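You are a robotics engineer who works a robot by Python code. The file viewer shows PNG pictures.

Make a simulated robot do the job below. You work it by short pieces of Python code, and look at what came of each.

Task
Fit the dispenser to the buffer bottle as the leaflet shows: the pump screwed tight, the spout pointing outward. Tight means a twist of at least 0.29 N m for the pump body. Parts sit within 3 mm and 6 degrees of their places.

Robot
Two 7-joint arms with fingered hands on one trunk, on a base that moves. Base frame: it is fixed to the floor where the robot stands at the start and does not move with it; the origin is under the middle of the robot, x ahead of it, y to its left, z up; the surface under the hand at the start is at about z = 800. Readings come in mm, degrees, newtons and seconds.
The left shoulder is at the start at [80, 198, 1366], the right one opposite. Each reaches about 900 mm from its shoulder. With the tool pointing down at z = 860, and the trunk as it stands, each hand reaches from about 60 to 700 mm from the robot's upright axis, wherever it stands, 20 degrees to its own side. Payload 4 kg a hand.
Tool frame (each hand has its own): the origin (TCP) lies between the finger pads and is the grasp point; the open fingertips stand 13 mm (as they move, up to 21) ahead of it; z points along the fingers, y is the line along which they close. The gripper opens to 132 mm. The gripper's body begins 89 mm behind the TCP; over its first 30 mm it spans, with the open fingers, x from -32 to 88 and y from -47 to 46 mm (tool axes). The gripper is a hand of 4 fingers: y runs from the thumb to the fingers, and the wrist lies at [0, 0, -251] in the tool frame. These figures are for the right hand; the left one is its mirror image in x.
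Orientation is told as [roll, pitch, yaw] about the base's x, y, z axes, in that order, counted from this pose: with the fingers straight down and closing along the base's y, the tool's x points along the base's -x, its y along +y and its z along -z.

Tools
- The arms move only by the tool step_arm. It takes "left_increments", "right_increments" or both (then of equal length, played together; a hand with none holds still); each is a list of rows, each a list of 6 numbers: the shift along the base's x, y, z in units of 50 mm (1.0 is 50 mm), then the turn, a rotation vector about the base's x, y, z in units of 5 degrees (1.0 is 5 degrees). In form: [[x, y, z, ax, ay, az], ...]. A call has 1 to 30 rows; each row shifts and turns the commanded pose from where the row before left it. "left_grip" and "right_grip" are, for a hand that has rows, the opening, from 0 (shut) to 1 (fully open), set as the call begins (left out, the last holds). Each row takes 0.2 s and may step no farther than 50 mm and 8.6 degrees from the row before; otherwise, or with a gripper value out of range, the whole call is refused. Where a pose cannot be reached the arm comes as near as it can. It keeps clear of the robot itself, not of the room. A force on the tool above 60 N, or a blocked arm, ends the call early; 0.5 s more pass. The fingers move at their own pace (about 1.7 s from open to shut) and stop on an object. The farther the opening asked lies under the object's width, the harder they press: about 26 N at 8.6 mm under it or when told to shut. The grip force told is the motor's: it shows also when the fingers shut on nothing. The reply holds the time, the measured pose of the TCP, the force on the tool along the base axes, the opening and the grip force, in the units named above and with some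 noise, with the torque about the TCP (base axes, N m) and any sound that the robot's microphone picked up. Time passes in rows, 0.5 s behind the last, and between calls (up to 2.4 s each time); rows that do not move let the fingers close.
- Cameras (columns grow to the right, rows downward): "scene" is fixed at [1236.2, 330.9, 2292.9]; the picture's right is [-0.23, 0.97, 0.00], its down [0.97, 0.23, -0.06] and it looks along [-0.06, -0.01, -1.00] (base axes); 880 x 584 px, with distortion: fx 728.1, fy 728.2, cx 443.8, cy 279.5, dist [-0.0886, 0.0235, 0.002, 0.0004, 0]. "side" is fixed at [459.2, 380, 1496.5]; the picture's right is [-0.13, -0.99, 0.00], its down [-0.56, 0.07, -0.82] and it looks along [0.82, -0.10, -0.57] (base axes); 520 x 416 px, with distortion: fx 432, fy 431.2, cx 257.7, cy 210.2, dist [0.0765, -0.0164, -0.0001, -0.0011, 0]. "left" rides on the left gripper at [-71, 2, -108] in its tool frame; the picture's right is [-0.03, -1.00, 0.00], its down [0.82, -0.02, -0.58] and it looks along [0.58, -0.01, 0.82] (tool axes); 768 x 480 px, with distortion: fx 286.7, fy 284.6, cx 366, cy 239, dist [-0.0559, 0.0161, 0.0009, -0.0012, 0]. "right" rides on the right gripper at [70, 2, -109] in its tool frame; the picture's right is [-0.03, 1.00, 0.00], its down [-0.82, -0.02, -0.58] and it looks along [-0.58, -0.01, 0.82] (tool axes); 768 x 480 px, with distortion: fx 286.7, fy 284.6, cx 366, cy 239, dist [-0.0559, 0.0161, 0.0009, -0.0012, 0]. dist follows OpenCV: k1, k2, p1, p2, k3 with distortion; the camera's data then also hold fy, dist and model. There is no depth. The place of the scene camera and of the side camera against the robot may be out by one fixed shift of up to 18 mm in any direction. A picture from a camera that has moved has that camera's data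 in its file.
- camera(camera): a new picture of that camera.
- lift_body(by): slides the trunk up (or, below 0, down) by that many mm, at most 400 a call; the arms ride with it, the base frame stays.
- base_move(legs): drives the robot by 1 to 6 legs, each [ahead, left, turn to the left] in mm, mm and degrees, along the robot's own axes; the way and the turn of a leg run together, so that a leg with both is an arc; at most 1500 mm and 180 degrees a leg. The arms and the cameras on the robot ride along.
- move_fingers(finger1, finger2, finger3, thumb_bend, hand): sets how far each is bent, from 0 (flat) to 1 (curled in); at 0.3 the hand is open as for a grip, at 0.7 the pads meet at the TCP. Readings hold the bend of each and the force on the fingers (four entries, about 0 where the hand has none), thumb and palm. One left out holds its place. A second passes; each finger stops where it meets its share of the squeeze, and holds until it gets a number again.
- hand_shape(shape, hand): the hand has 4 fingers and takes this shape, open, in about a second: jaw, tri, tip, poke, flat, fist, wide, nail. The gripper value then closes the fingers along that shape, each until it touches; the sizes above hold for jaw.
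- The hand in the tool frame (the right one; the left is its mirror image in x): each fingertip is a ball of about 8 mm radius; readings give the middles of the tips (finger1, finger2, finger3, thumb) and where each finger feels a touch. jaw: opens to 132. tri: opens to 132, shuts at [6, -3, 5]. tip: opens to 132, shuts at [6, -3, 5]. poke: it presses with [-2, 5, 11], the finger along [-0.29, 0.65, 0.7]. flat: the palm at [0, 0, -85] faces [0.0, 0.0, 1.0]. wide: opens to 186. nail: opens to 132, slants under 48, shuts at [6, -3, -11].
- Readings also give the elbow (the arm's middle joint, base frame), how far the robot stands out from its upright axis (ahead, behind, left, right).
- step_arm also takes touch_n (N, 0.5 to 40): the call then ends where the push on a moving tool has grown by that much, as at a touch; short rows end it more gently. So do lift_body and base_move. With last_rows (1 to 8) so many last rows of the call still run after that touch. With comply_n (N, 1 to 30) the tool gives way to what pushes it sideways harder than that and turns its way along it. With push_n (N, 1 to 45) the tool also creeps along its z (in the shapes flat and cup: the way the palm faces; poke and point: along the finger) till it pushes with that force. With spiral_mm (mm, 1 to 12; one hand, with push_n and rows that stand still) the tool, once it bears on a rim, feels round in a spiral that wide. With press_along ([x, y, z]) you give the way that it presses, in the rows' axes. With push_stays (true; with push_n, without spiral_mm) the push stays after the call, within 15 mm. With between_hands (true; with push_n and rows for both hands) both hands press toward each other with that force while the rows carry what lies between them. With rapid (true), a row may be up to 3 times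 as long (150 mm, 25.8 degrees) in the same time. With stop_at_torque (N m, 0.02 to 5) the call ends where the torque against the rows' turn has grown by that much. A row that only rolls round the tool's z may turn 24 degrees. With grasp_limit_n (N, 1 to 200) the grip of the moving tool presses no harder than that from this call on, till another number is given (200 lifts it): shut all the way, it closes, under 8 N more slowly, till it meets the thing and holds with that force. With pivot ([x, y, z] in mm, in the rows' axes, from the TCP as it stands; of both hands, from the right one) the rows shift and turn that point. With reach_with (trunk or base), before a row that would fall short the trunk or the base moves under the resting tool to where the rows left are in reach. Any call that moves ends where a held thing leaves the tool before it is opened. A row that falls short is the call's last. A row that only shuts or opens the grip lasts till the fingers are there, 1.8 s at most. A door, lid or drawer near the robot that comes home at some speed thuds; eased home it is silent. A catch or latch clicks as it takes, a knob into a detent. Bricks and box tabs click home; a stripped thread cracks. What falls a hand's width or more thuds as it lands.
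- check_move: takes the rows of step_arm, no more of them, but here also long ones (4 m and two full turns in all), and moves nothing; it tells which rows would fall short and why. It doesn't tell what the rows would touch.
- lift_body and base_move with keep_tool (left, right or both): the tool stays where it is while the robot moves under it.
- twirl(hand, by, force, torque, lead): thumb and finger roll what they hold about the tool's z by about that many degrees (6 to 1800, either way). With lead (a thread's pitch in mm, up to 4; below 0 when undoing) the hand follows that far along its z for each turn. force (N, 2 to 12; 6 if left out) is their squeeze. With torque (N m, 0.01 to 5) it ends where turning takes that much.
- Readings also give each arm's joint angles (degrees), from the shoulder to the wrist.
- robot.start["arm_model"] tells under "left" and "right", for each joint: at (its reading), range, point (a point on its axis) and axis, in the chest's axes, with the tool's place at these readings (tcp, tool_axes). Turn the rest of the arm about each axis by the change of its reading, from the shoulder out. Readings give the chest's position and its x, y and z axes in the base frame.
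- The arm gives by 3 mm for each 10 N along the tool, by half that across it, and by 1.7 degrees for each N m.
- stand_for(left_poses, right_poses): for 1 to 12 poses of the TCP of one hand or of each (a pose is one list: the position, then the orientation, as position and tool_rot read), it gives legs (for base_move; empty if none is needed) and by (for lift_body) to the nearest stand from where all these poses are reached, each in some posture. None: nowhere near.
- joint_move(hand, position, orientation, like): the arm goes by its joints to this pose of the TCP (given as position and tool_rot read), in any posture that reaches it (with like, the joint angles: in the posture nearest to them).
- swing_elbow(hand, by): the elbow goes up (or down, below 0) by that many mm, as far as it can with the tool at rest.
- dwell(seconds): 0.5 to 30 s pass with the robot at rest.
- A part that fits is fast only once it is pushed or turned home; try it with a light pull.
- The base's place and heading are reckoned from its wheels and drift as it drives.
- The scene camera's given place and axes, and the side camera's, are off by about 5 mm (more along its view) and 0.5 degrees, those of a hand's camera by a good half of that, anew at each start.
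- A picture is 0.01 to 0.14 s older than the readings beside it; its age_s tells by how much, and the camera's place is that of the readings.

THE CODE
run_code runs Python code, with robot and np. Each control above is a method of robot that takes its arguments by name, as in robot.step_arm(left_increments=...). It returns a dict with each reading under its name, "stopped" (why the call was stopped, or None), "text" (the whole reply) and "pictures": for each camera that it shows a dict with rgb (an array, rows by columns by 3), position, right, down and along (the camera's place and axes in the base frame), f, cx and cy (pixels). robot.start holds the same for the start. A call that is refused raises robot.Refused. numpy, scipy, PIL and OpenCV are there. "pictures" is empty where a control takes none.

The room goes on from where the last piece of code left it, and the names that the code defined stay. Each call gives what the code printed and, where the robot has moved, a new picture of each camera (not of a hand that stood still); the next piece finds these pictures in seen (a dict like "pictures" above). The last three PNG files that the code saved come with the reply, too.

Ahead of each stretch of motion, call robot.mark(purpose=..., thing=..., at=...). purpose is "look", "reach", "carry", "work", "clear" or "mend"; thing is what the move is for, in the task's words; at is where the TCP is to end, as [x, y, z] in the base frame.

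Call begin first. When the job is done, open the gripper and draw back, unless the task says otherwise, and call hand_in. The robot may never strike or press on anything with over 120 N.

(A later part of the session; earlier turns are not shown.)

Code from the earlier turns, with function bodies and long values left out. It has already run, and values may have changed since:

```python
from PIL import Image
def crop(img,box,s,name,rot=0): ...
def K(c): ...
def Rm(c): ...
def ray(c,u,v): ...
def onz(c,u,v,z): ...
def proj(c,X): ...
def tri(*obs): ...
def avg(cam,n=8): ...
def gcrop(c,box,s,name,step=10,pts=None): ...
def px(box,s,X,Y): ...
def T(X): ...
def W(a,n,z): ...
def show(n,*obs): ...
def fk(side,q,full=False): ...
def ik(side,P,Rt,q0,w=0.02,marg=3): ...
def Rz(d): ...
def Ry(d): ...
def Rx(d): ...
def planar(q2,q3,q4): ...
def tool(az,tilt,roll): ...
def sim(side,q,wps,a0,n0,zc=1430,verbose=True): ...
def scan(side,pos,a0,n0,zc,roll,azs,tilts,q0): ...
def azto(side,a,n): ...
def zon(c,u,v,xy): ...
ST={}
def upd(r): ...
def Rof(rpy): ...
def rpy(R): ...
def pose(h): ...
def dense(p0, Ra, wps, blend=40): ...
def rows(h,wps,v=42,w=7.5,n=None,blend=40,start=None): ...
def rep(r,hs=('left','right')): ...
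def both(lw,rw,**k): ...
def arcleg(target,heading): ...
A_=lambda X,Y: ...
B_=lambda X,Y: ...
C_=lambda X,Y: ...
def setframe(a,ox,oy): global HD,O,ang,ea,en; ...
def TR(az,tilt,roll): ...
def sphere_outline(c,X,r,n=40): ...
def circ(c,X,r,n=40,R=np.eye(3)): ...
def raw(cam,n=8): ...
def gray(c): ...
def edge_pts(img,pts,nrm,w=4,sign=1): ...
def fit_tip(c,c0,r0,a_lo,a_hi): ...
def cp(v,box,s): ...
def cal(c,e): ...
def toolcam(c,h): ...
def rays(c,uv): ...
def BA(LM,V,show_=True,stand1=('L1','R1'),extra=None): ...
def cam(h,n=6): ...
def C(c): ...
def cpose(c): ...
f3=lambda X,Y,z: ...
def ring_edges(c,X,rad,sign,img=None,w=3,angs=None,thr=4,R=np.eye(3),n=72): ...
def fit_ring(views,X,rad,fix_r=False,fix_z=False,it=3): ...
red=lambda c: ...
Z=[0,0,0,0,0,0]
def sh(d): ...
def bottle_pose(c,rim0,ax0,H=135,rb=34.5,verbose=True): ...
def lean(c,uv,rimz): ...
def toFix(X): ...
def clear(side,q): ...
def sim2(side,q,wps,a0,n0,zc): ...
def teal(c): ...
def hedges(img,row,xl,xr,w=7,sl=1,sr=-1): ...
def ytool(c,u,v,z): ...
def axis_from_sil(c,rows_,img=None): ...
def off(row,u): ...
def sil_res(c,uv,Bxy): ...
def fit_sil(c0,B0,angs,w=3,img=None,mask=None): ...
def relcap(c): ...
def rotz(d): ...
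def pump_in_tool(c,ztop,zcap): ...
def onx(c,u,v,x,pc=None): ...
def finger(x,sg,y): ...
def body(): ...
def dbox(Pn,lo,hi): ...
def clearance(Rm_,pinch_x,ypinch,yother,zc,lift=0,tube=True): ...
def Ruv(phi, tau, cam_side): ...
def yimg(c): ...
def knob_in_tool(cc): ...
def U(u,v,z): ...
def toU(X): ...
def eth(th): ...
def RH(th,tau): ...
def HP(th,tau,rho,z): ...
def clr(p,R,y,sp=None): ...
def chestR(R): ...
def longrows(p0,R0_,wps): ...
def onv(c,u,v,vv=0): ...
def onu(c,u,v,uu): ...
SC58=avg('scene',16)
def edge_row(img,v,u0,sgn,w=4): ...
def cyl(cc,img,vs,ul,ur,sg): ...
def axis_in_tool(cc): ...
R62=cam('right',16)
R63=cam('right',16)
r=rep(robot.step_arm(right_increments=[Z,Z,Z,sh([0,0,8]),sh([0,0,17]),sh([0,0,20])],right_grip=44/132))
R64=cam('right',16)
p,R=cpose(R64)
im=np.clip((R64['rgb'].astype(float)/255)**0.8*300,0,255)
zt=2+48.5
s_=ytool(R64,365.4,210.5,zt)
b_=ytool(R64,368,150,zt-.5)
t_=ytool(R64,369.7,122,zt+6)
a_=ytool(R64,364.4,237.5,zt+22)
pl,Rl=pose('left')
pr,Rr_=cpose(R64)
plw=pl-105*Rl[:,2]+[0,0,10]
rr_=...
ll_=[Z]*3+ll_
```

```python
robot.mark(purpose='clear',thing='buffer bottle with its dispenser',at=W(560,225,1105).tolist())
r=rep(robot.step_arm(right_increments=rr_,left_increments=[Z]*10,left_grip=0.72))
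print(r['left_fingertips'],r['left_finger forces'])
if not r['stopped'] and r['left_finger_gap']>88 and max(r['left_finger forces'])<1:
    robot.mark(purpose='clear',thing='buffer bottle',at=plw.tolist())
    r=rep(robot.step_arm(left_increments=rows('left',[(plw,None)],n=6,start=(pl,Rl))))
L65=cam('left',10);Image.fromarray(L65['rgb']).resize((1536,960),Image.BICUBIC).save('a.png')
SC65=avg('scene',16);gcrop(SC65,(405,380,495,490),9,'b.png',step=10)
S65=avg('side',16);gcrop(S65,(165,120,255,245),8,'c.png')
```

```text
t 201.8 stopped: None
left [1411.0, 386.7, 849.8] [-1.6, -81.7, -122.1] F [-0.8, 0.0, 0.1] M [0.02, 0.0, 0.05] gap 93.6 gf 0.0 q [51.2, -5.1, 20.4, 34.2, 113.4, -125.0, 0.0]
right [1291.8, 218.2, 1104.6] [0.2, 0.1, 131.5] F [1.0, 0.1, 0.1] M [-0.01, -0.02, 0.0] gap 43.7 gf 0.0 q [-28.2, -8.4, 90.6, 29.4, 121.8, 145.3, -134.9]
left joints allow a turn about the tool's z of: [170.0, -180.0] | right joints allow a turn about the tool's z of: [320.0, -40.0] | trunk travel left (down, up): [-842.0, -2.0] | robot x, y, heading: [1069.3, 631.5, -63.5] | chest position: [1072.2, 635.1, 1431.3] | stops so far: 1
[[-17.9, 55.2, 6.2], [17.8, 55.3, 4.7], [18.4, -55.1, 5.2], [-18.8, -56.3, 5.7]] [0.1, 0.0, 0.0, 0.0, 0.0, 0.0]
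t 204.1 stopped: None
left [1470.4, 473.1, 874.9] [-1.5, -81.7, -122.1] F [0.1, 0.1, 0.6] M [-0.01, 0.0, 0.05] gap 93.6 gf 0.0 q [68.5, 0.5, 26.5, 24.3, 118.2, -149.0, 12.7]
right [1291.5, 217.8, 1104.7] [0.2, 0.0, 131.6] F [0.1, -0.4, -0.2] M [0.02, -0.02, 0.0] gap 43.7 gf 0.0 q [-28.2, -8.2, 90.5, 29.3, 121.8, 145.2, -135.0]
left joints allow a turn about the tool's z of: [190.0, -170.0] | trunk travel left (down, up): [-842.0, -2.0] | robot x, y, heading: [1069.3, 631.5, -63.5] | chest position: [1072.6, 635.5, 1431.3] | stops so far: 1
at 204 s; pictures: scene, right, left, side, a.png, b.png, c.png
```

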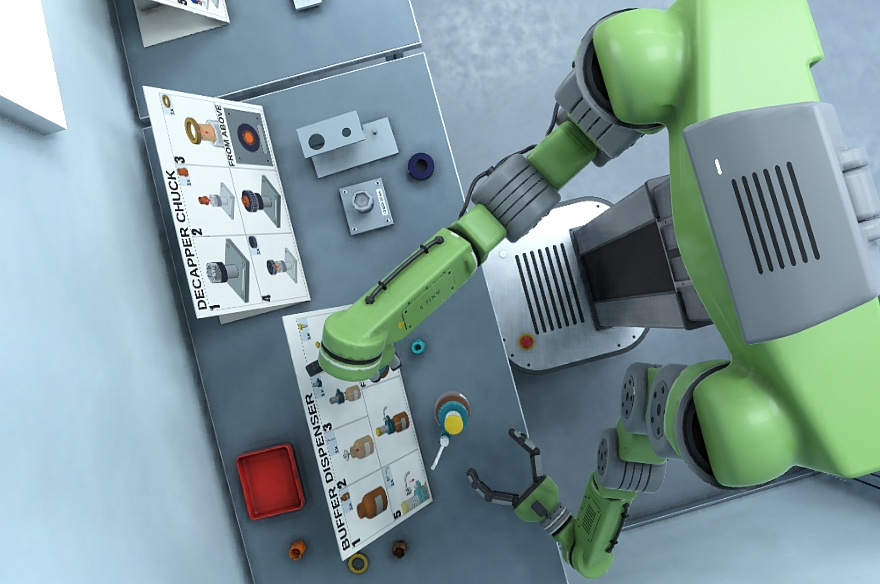

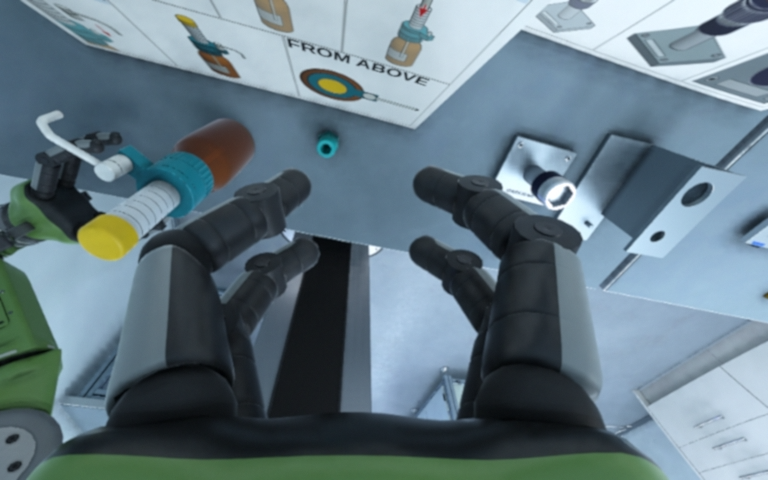

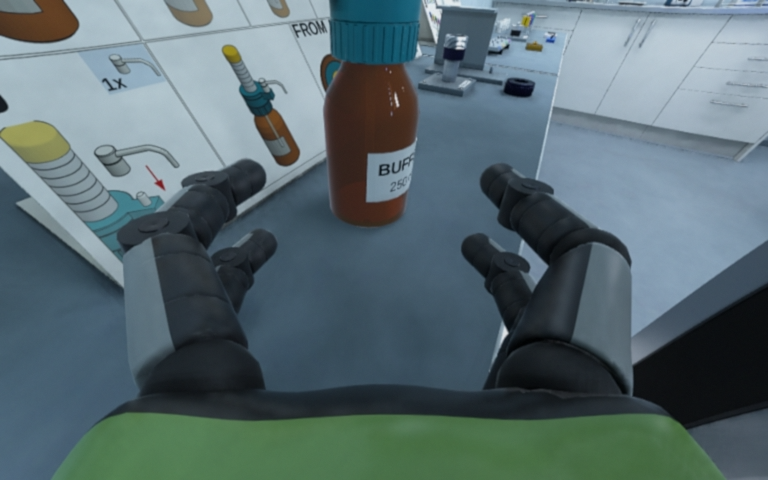

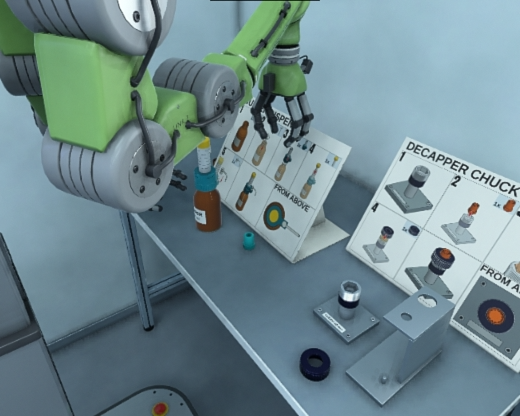

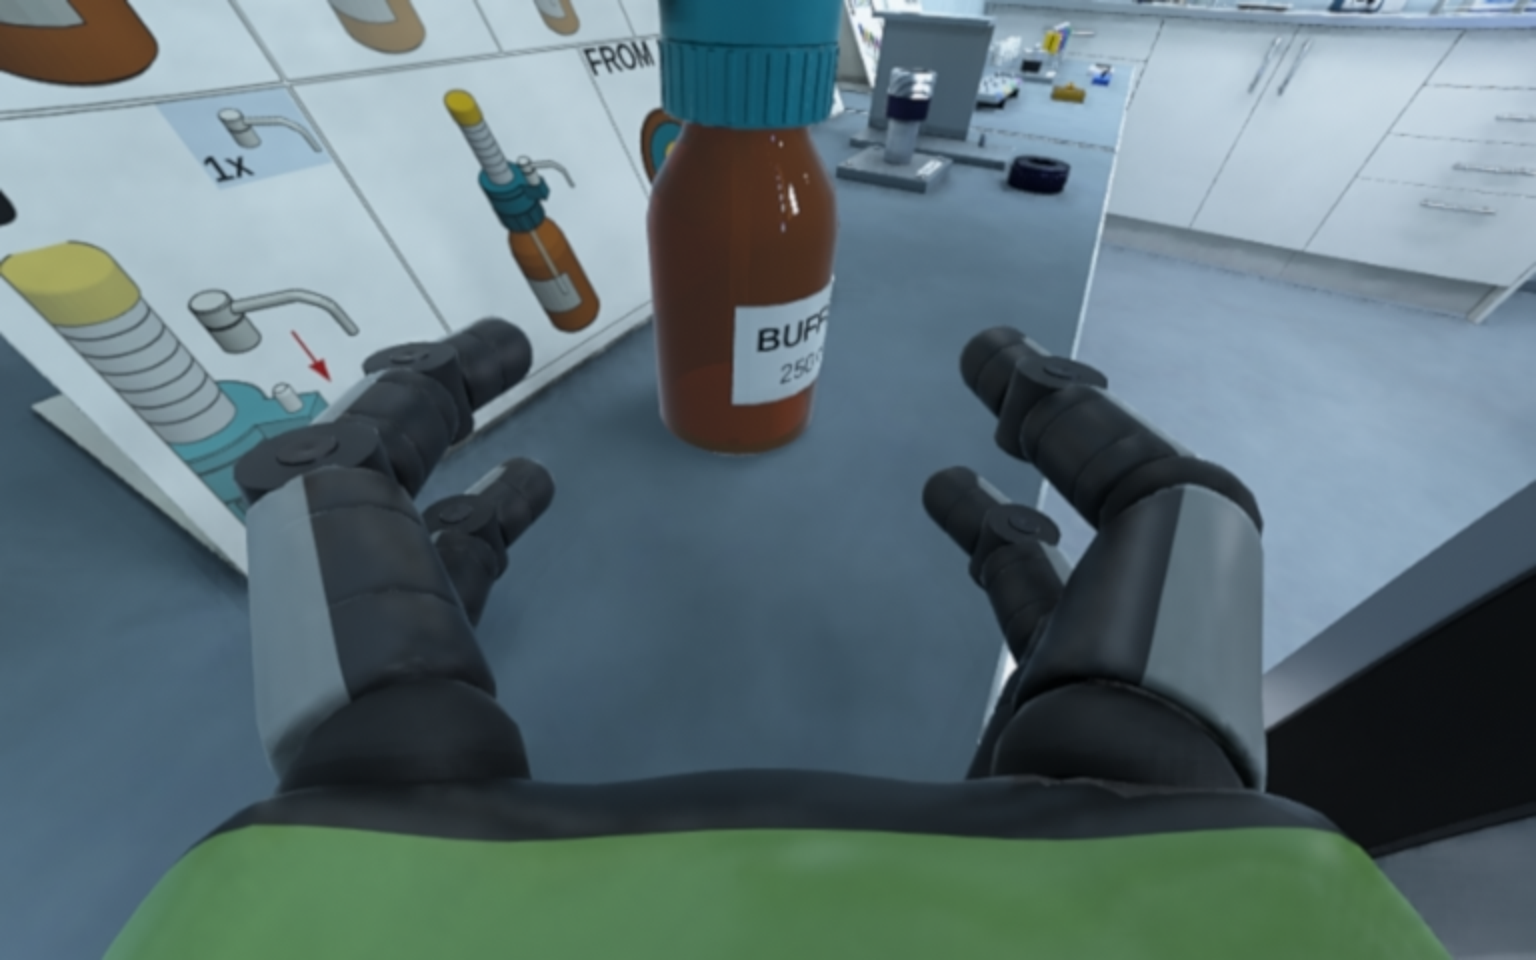

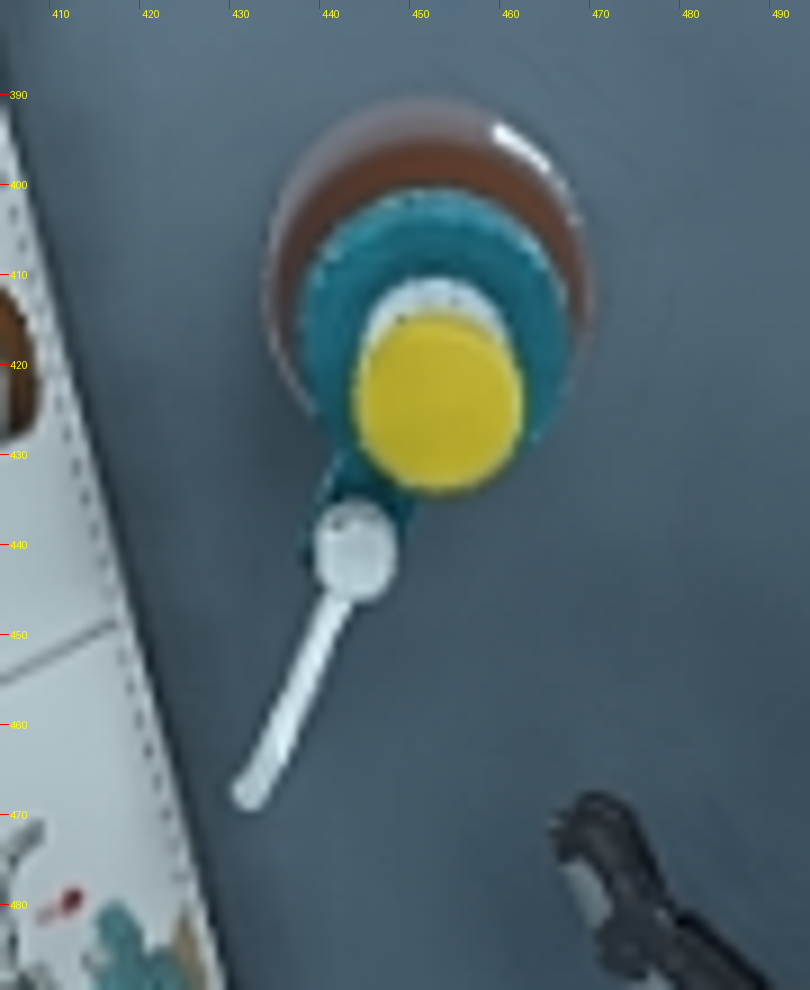

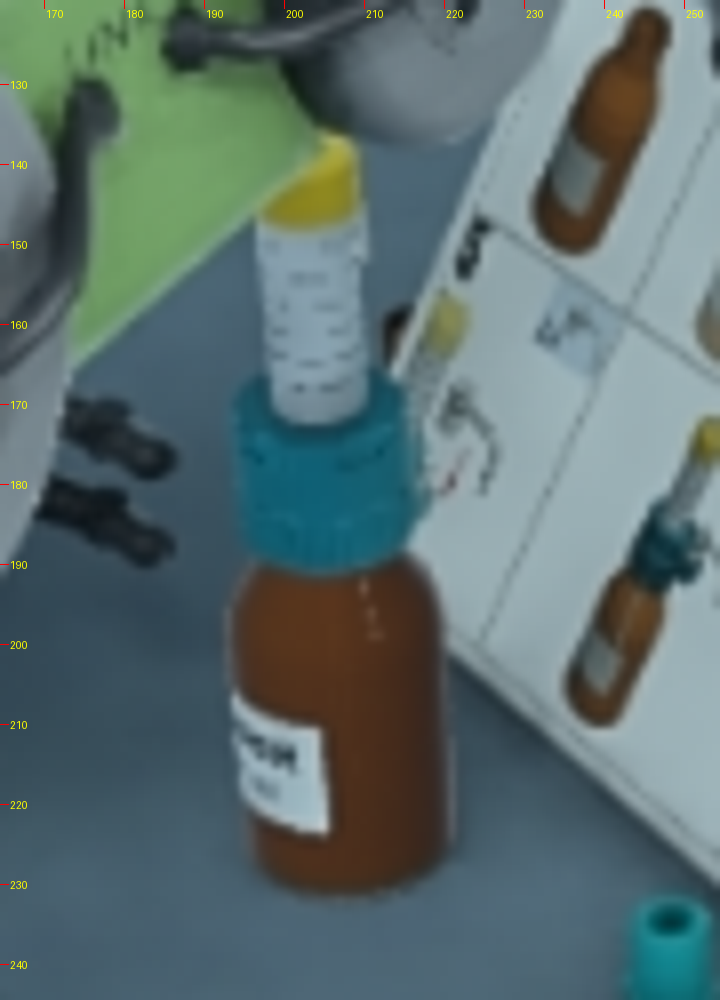

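```python
st=robot.start['pictures']['scene']['rgb']
Image.fromarray(np.hstack([st[40:584,130:580],SC65['rgb'][40:584,130:580]])).resize((1800,1088),Image.BICUBIC).save('a.png')
k=onz(SC65,453.1,424.4,1051);bb=onz(SC65,452.9,418.3,968);s_=onz(SC65,444.0,441.4,990);t_=onz(SC65,432.3,467.2,984)
ax=bb+(k-bb)*22/83
print('arm',np.degrees(np.arctan2(*(s_-ax)[[1,0]])),'spout',np.degrees(np.arctan2(*(t_-s_)[[1,0]])),'lean',k-bb)
R65=cam('right',10);gcrop(R65,(20,95,270,275),5,'b.png',step=20)
```

```text
arm -9.558279876175598 spout -10.927564788822155 lean [-0.5 -0.8 83. ]
at 204 s; pictures: a.png, b.png
```

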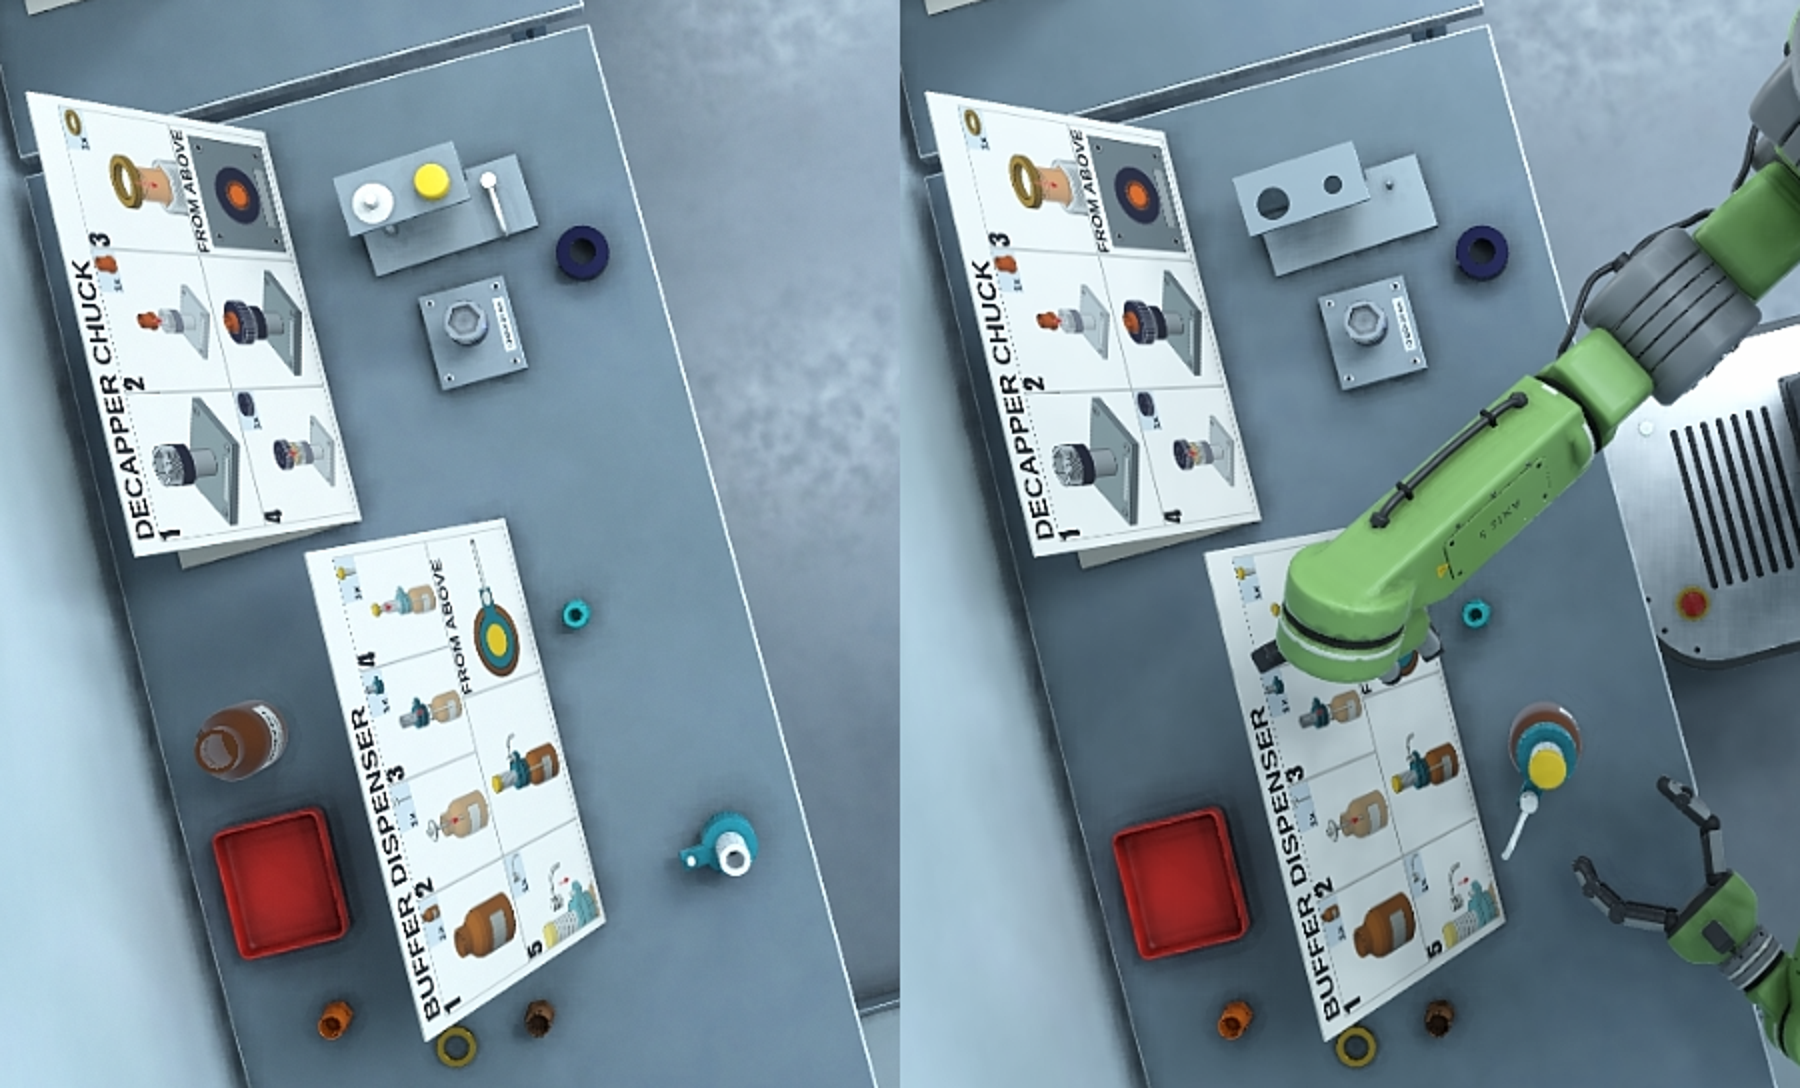

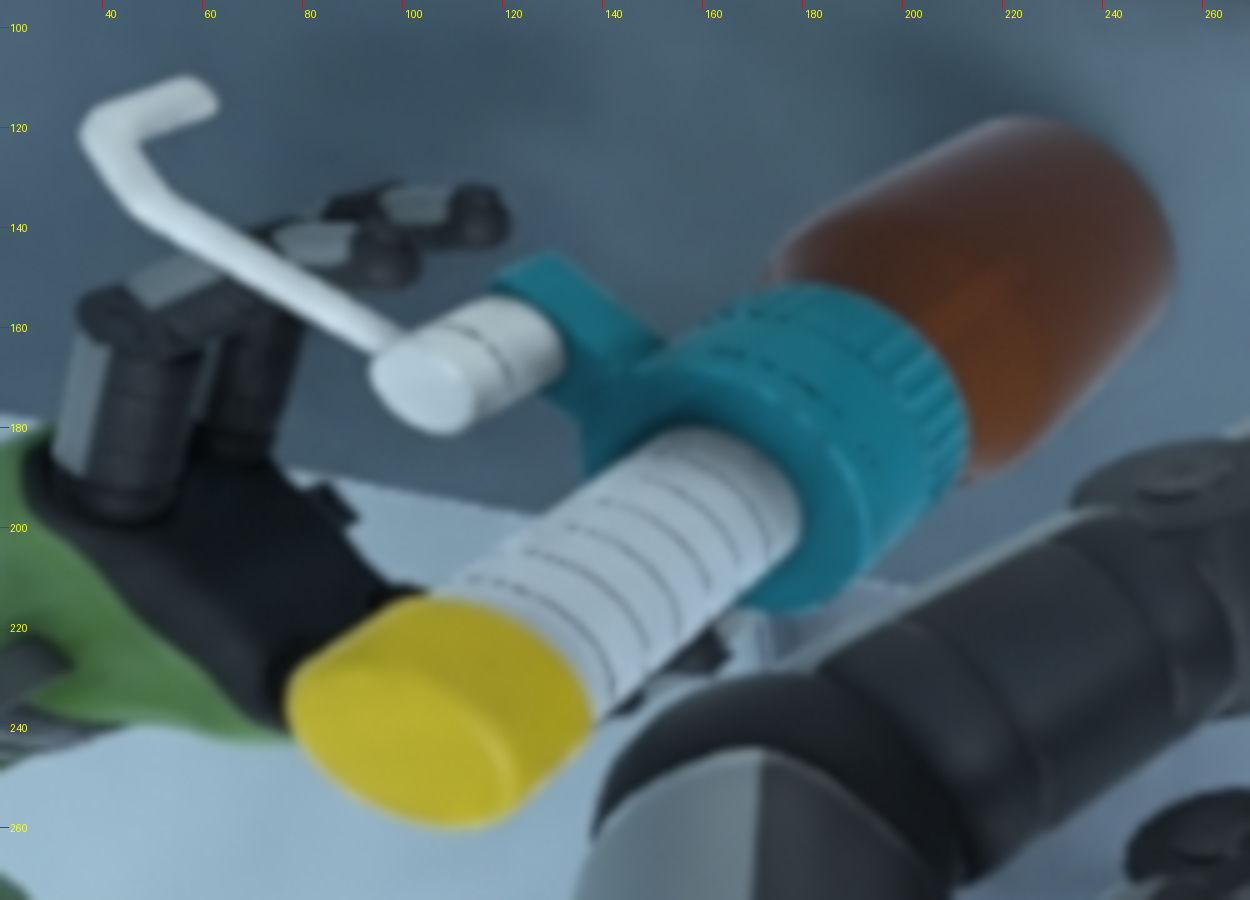

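Request:
hand_in()

```text
Handed in.
```

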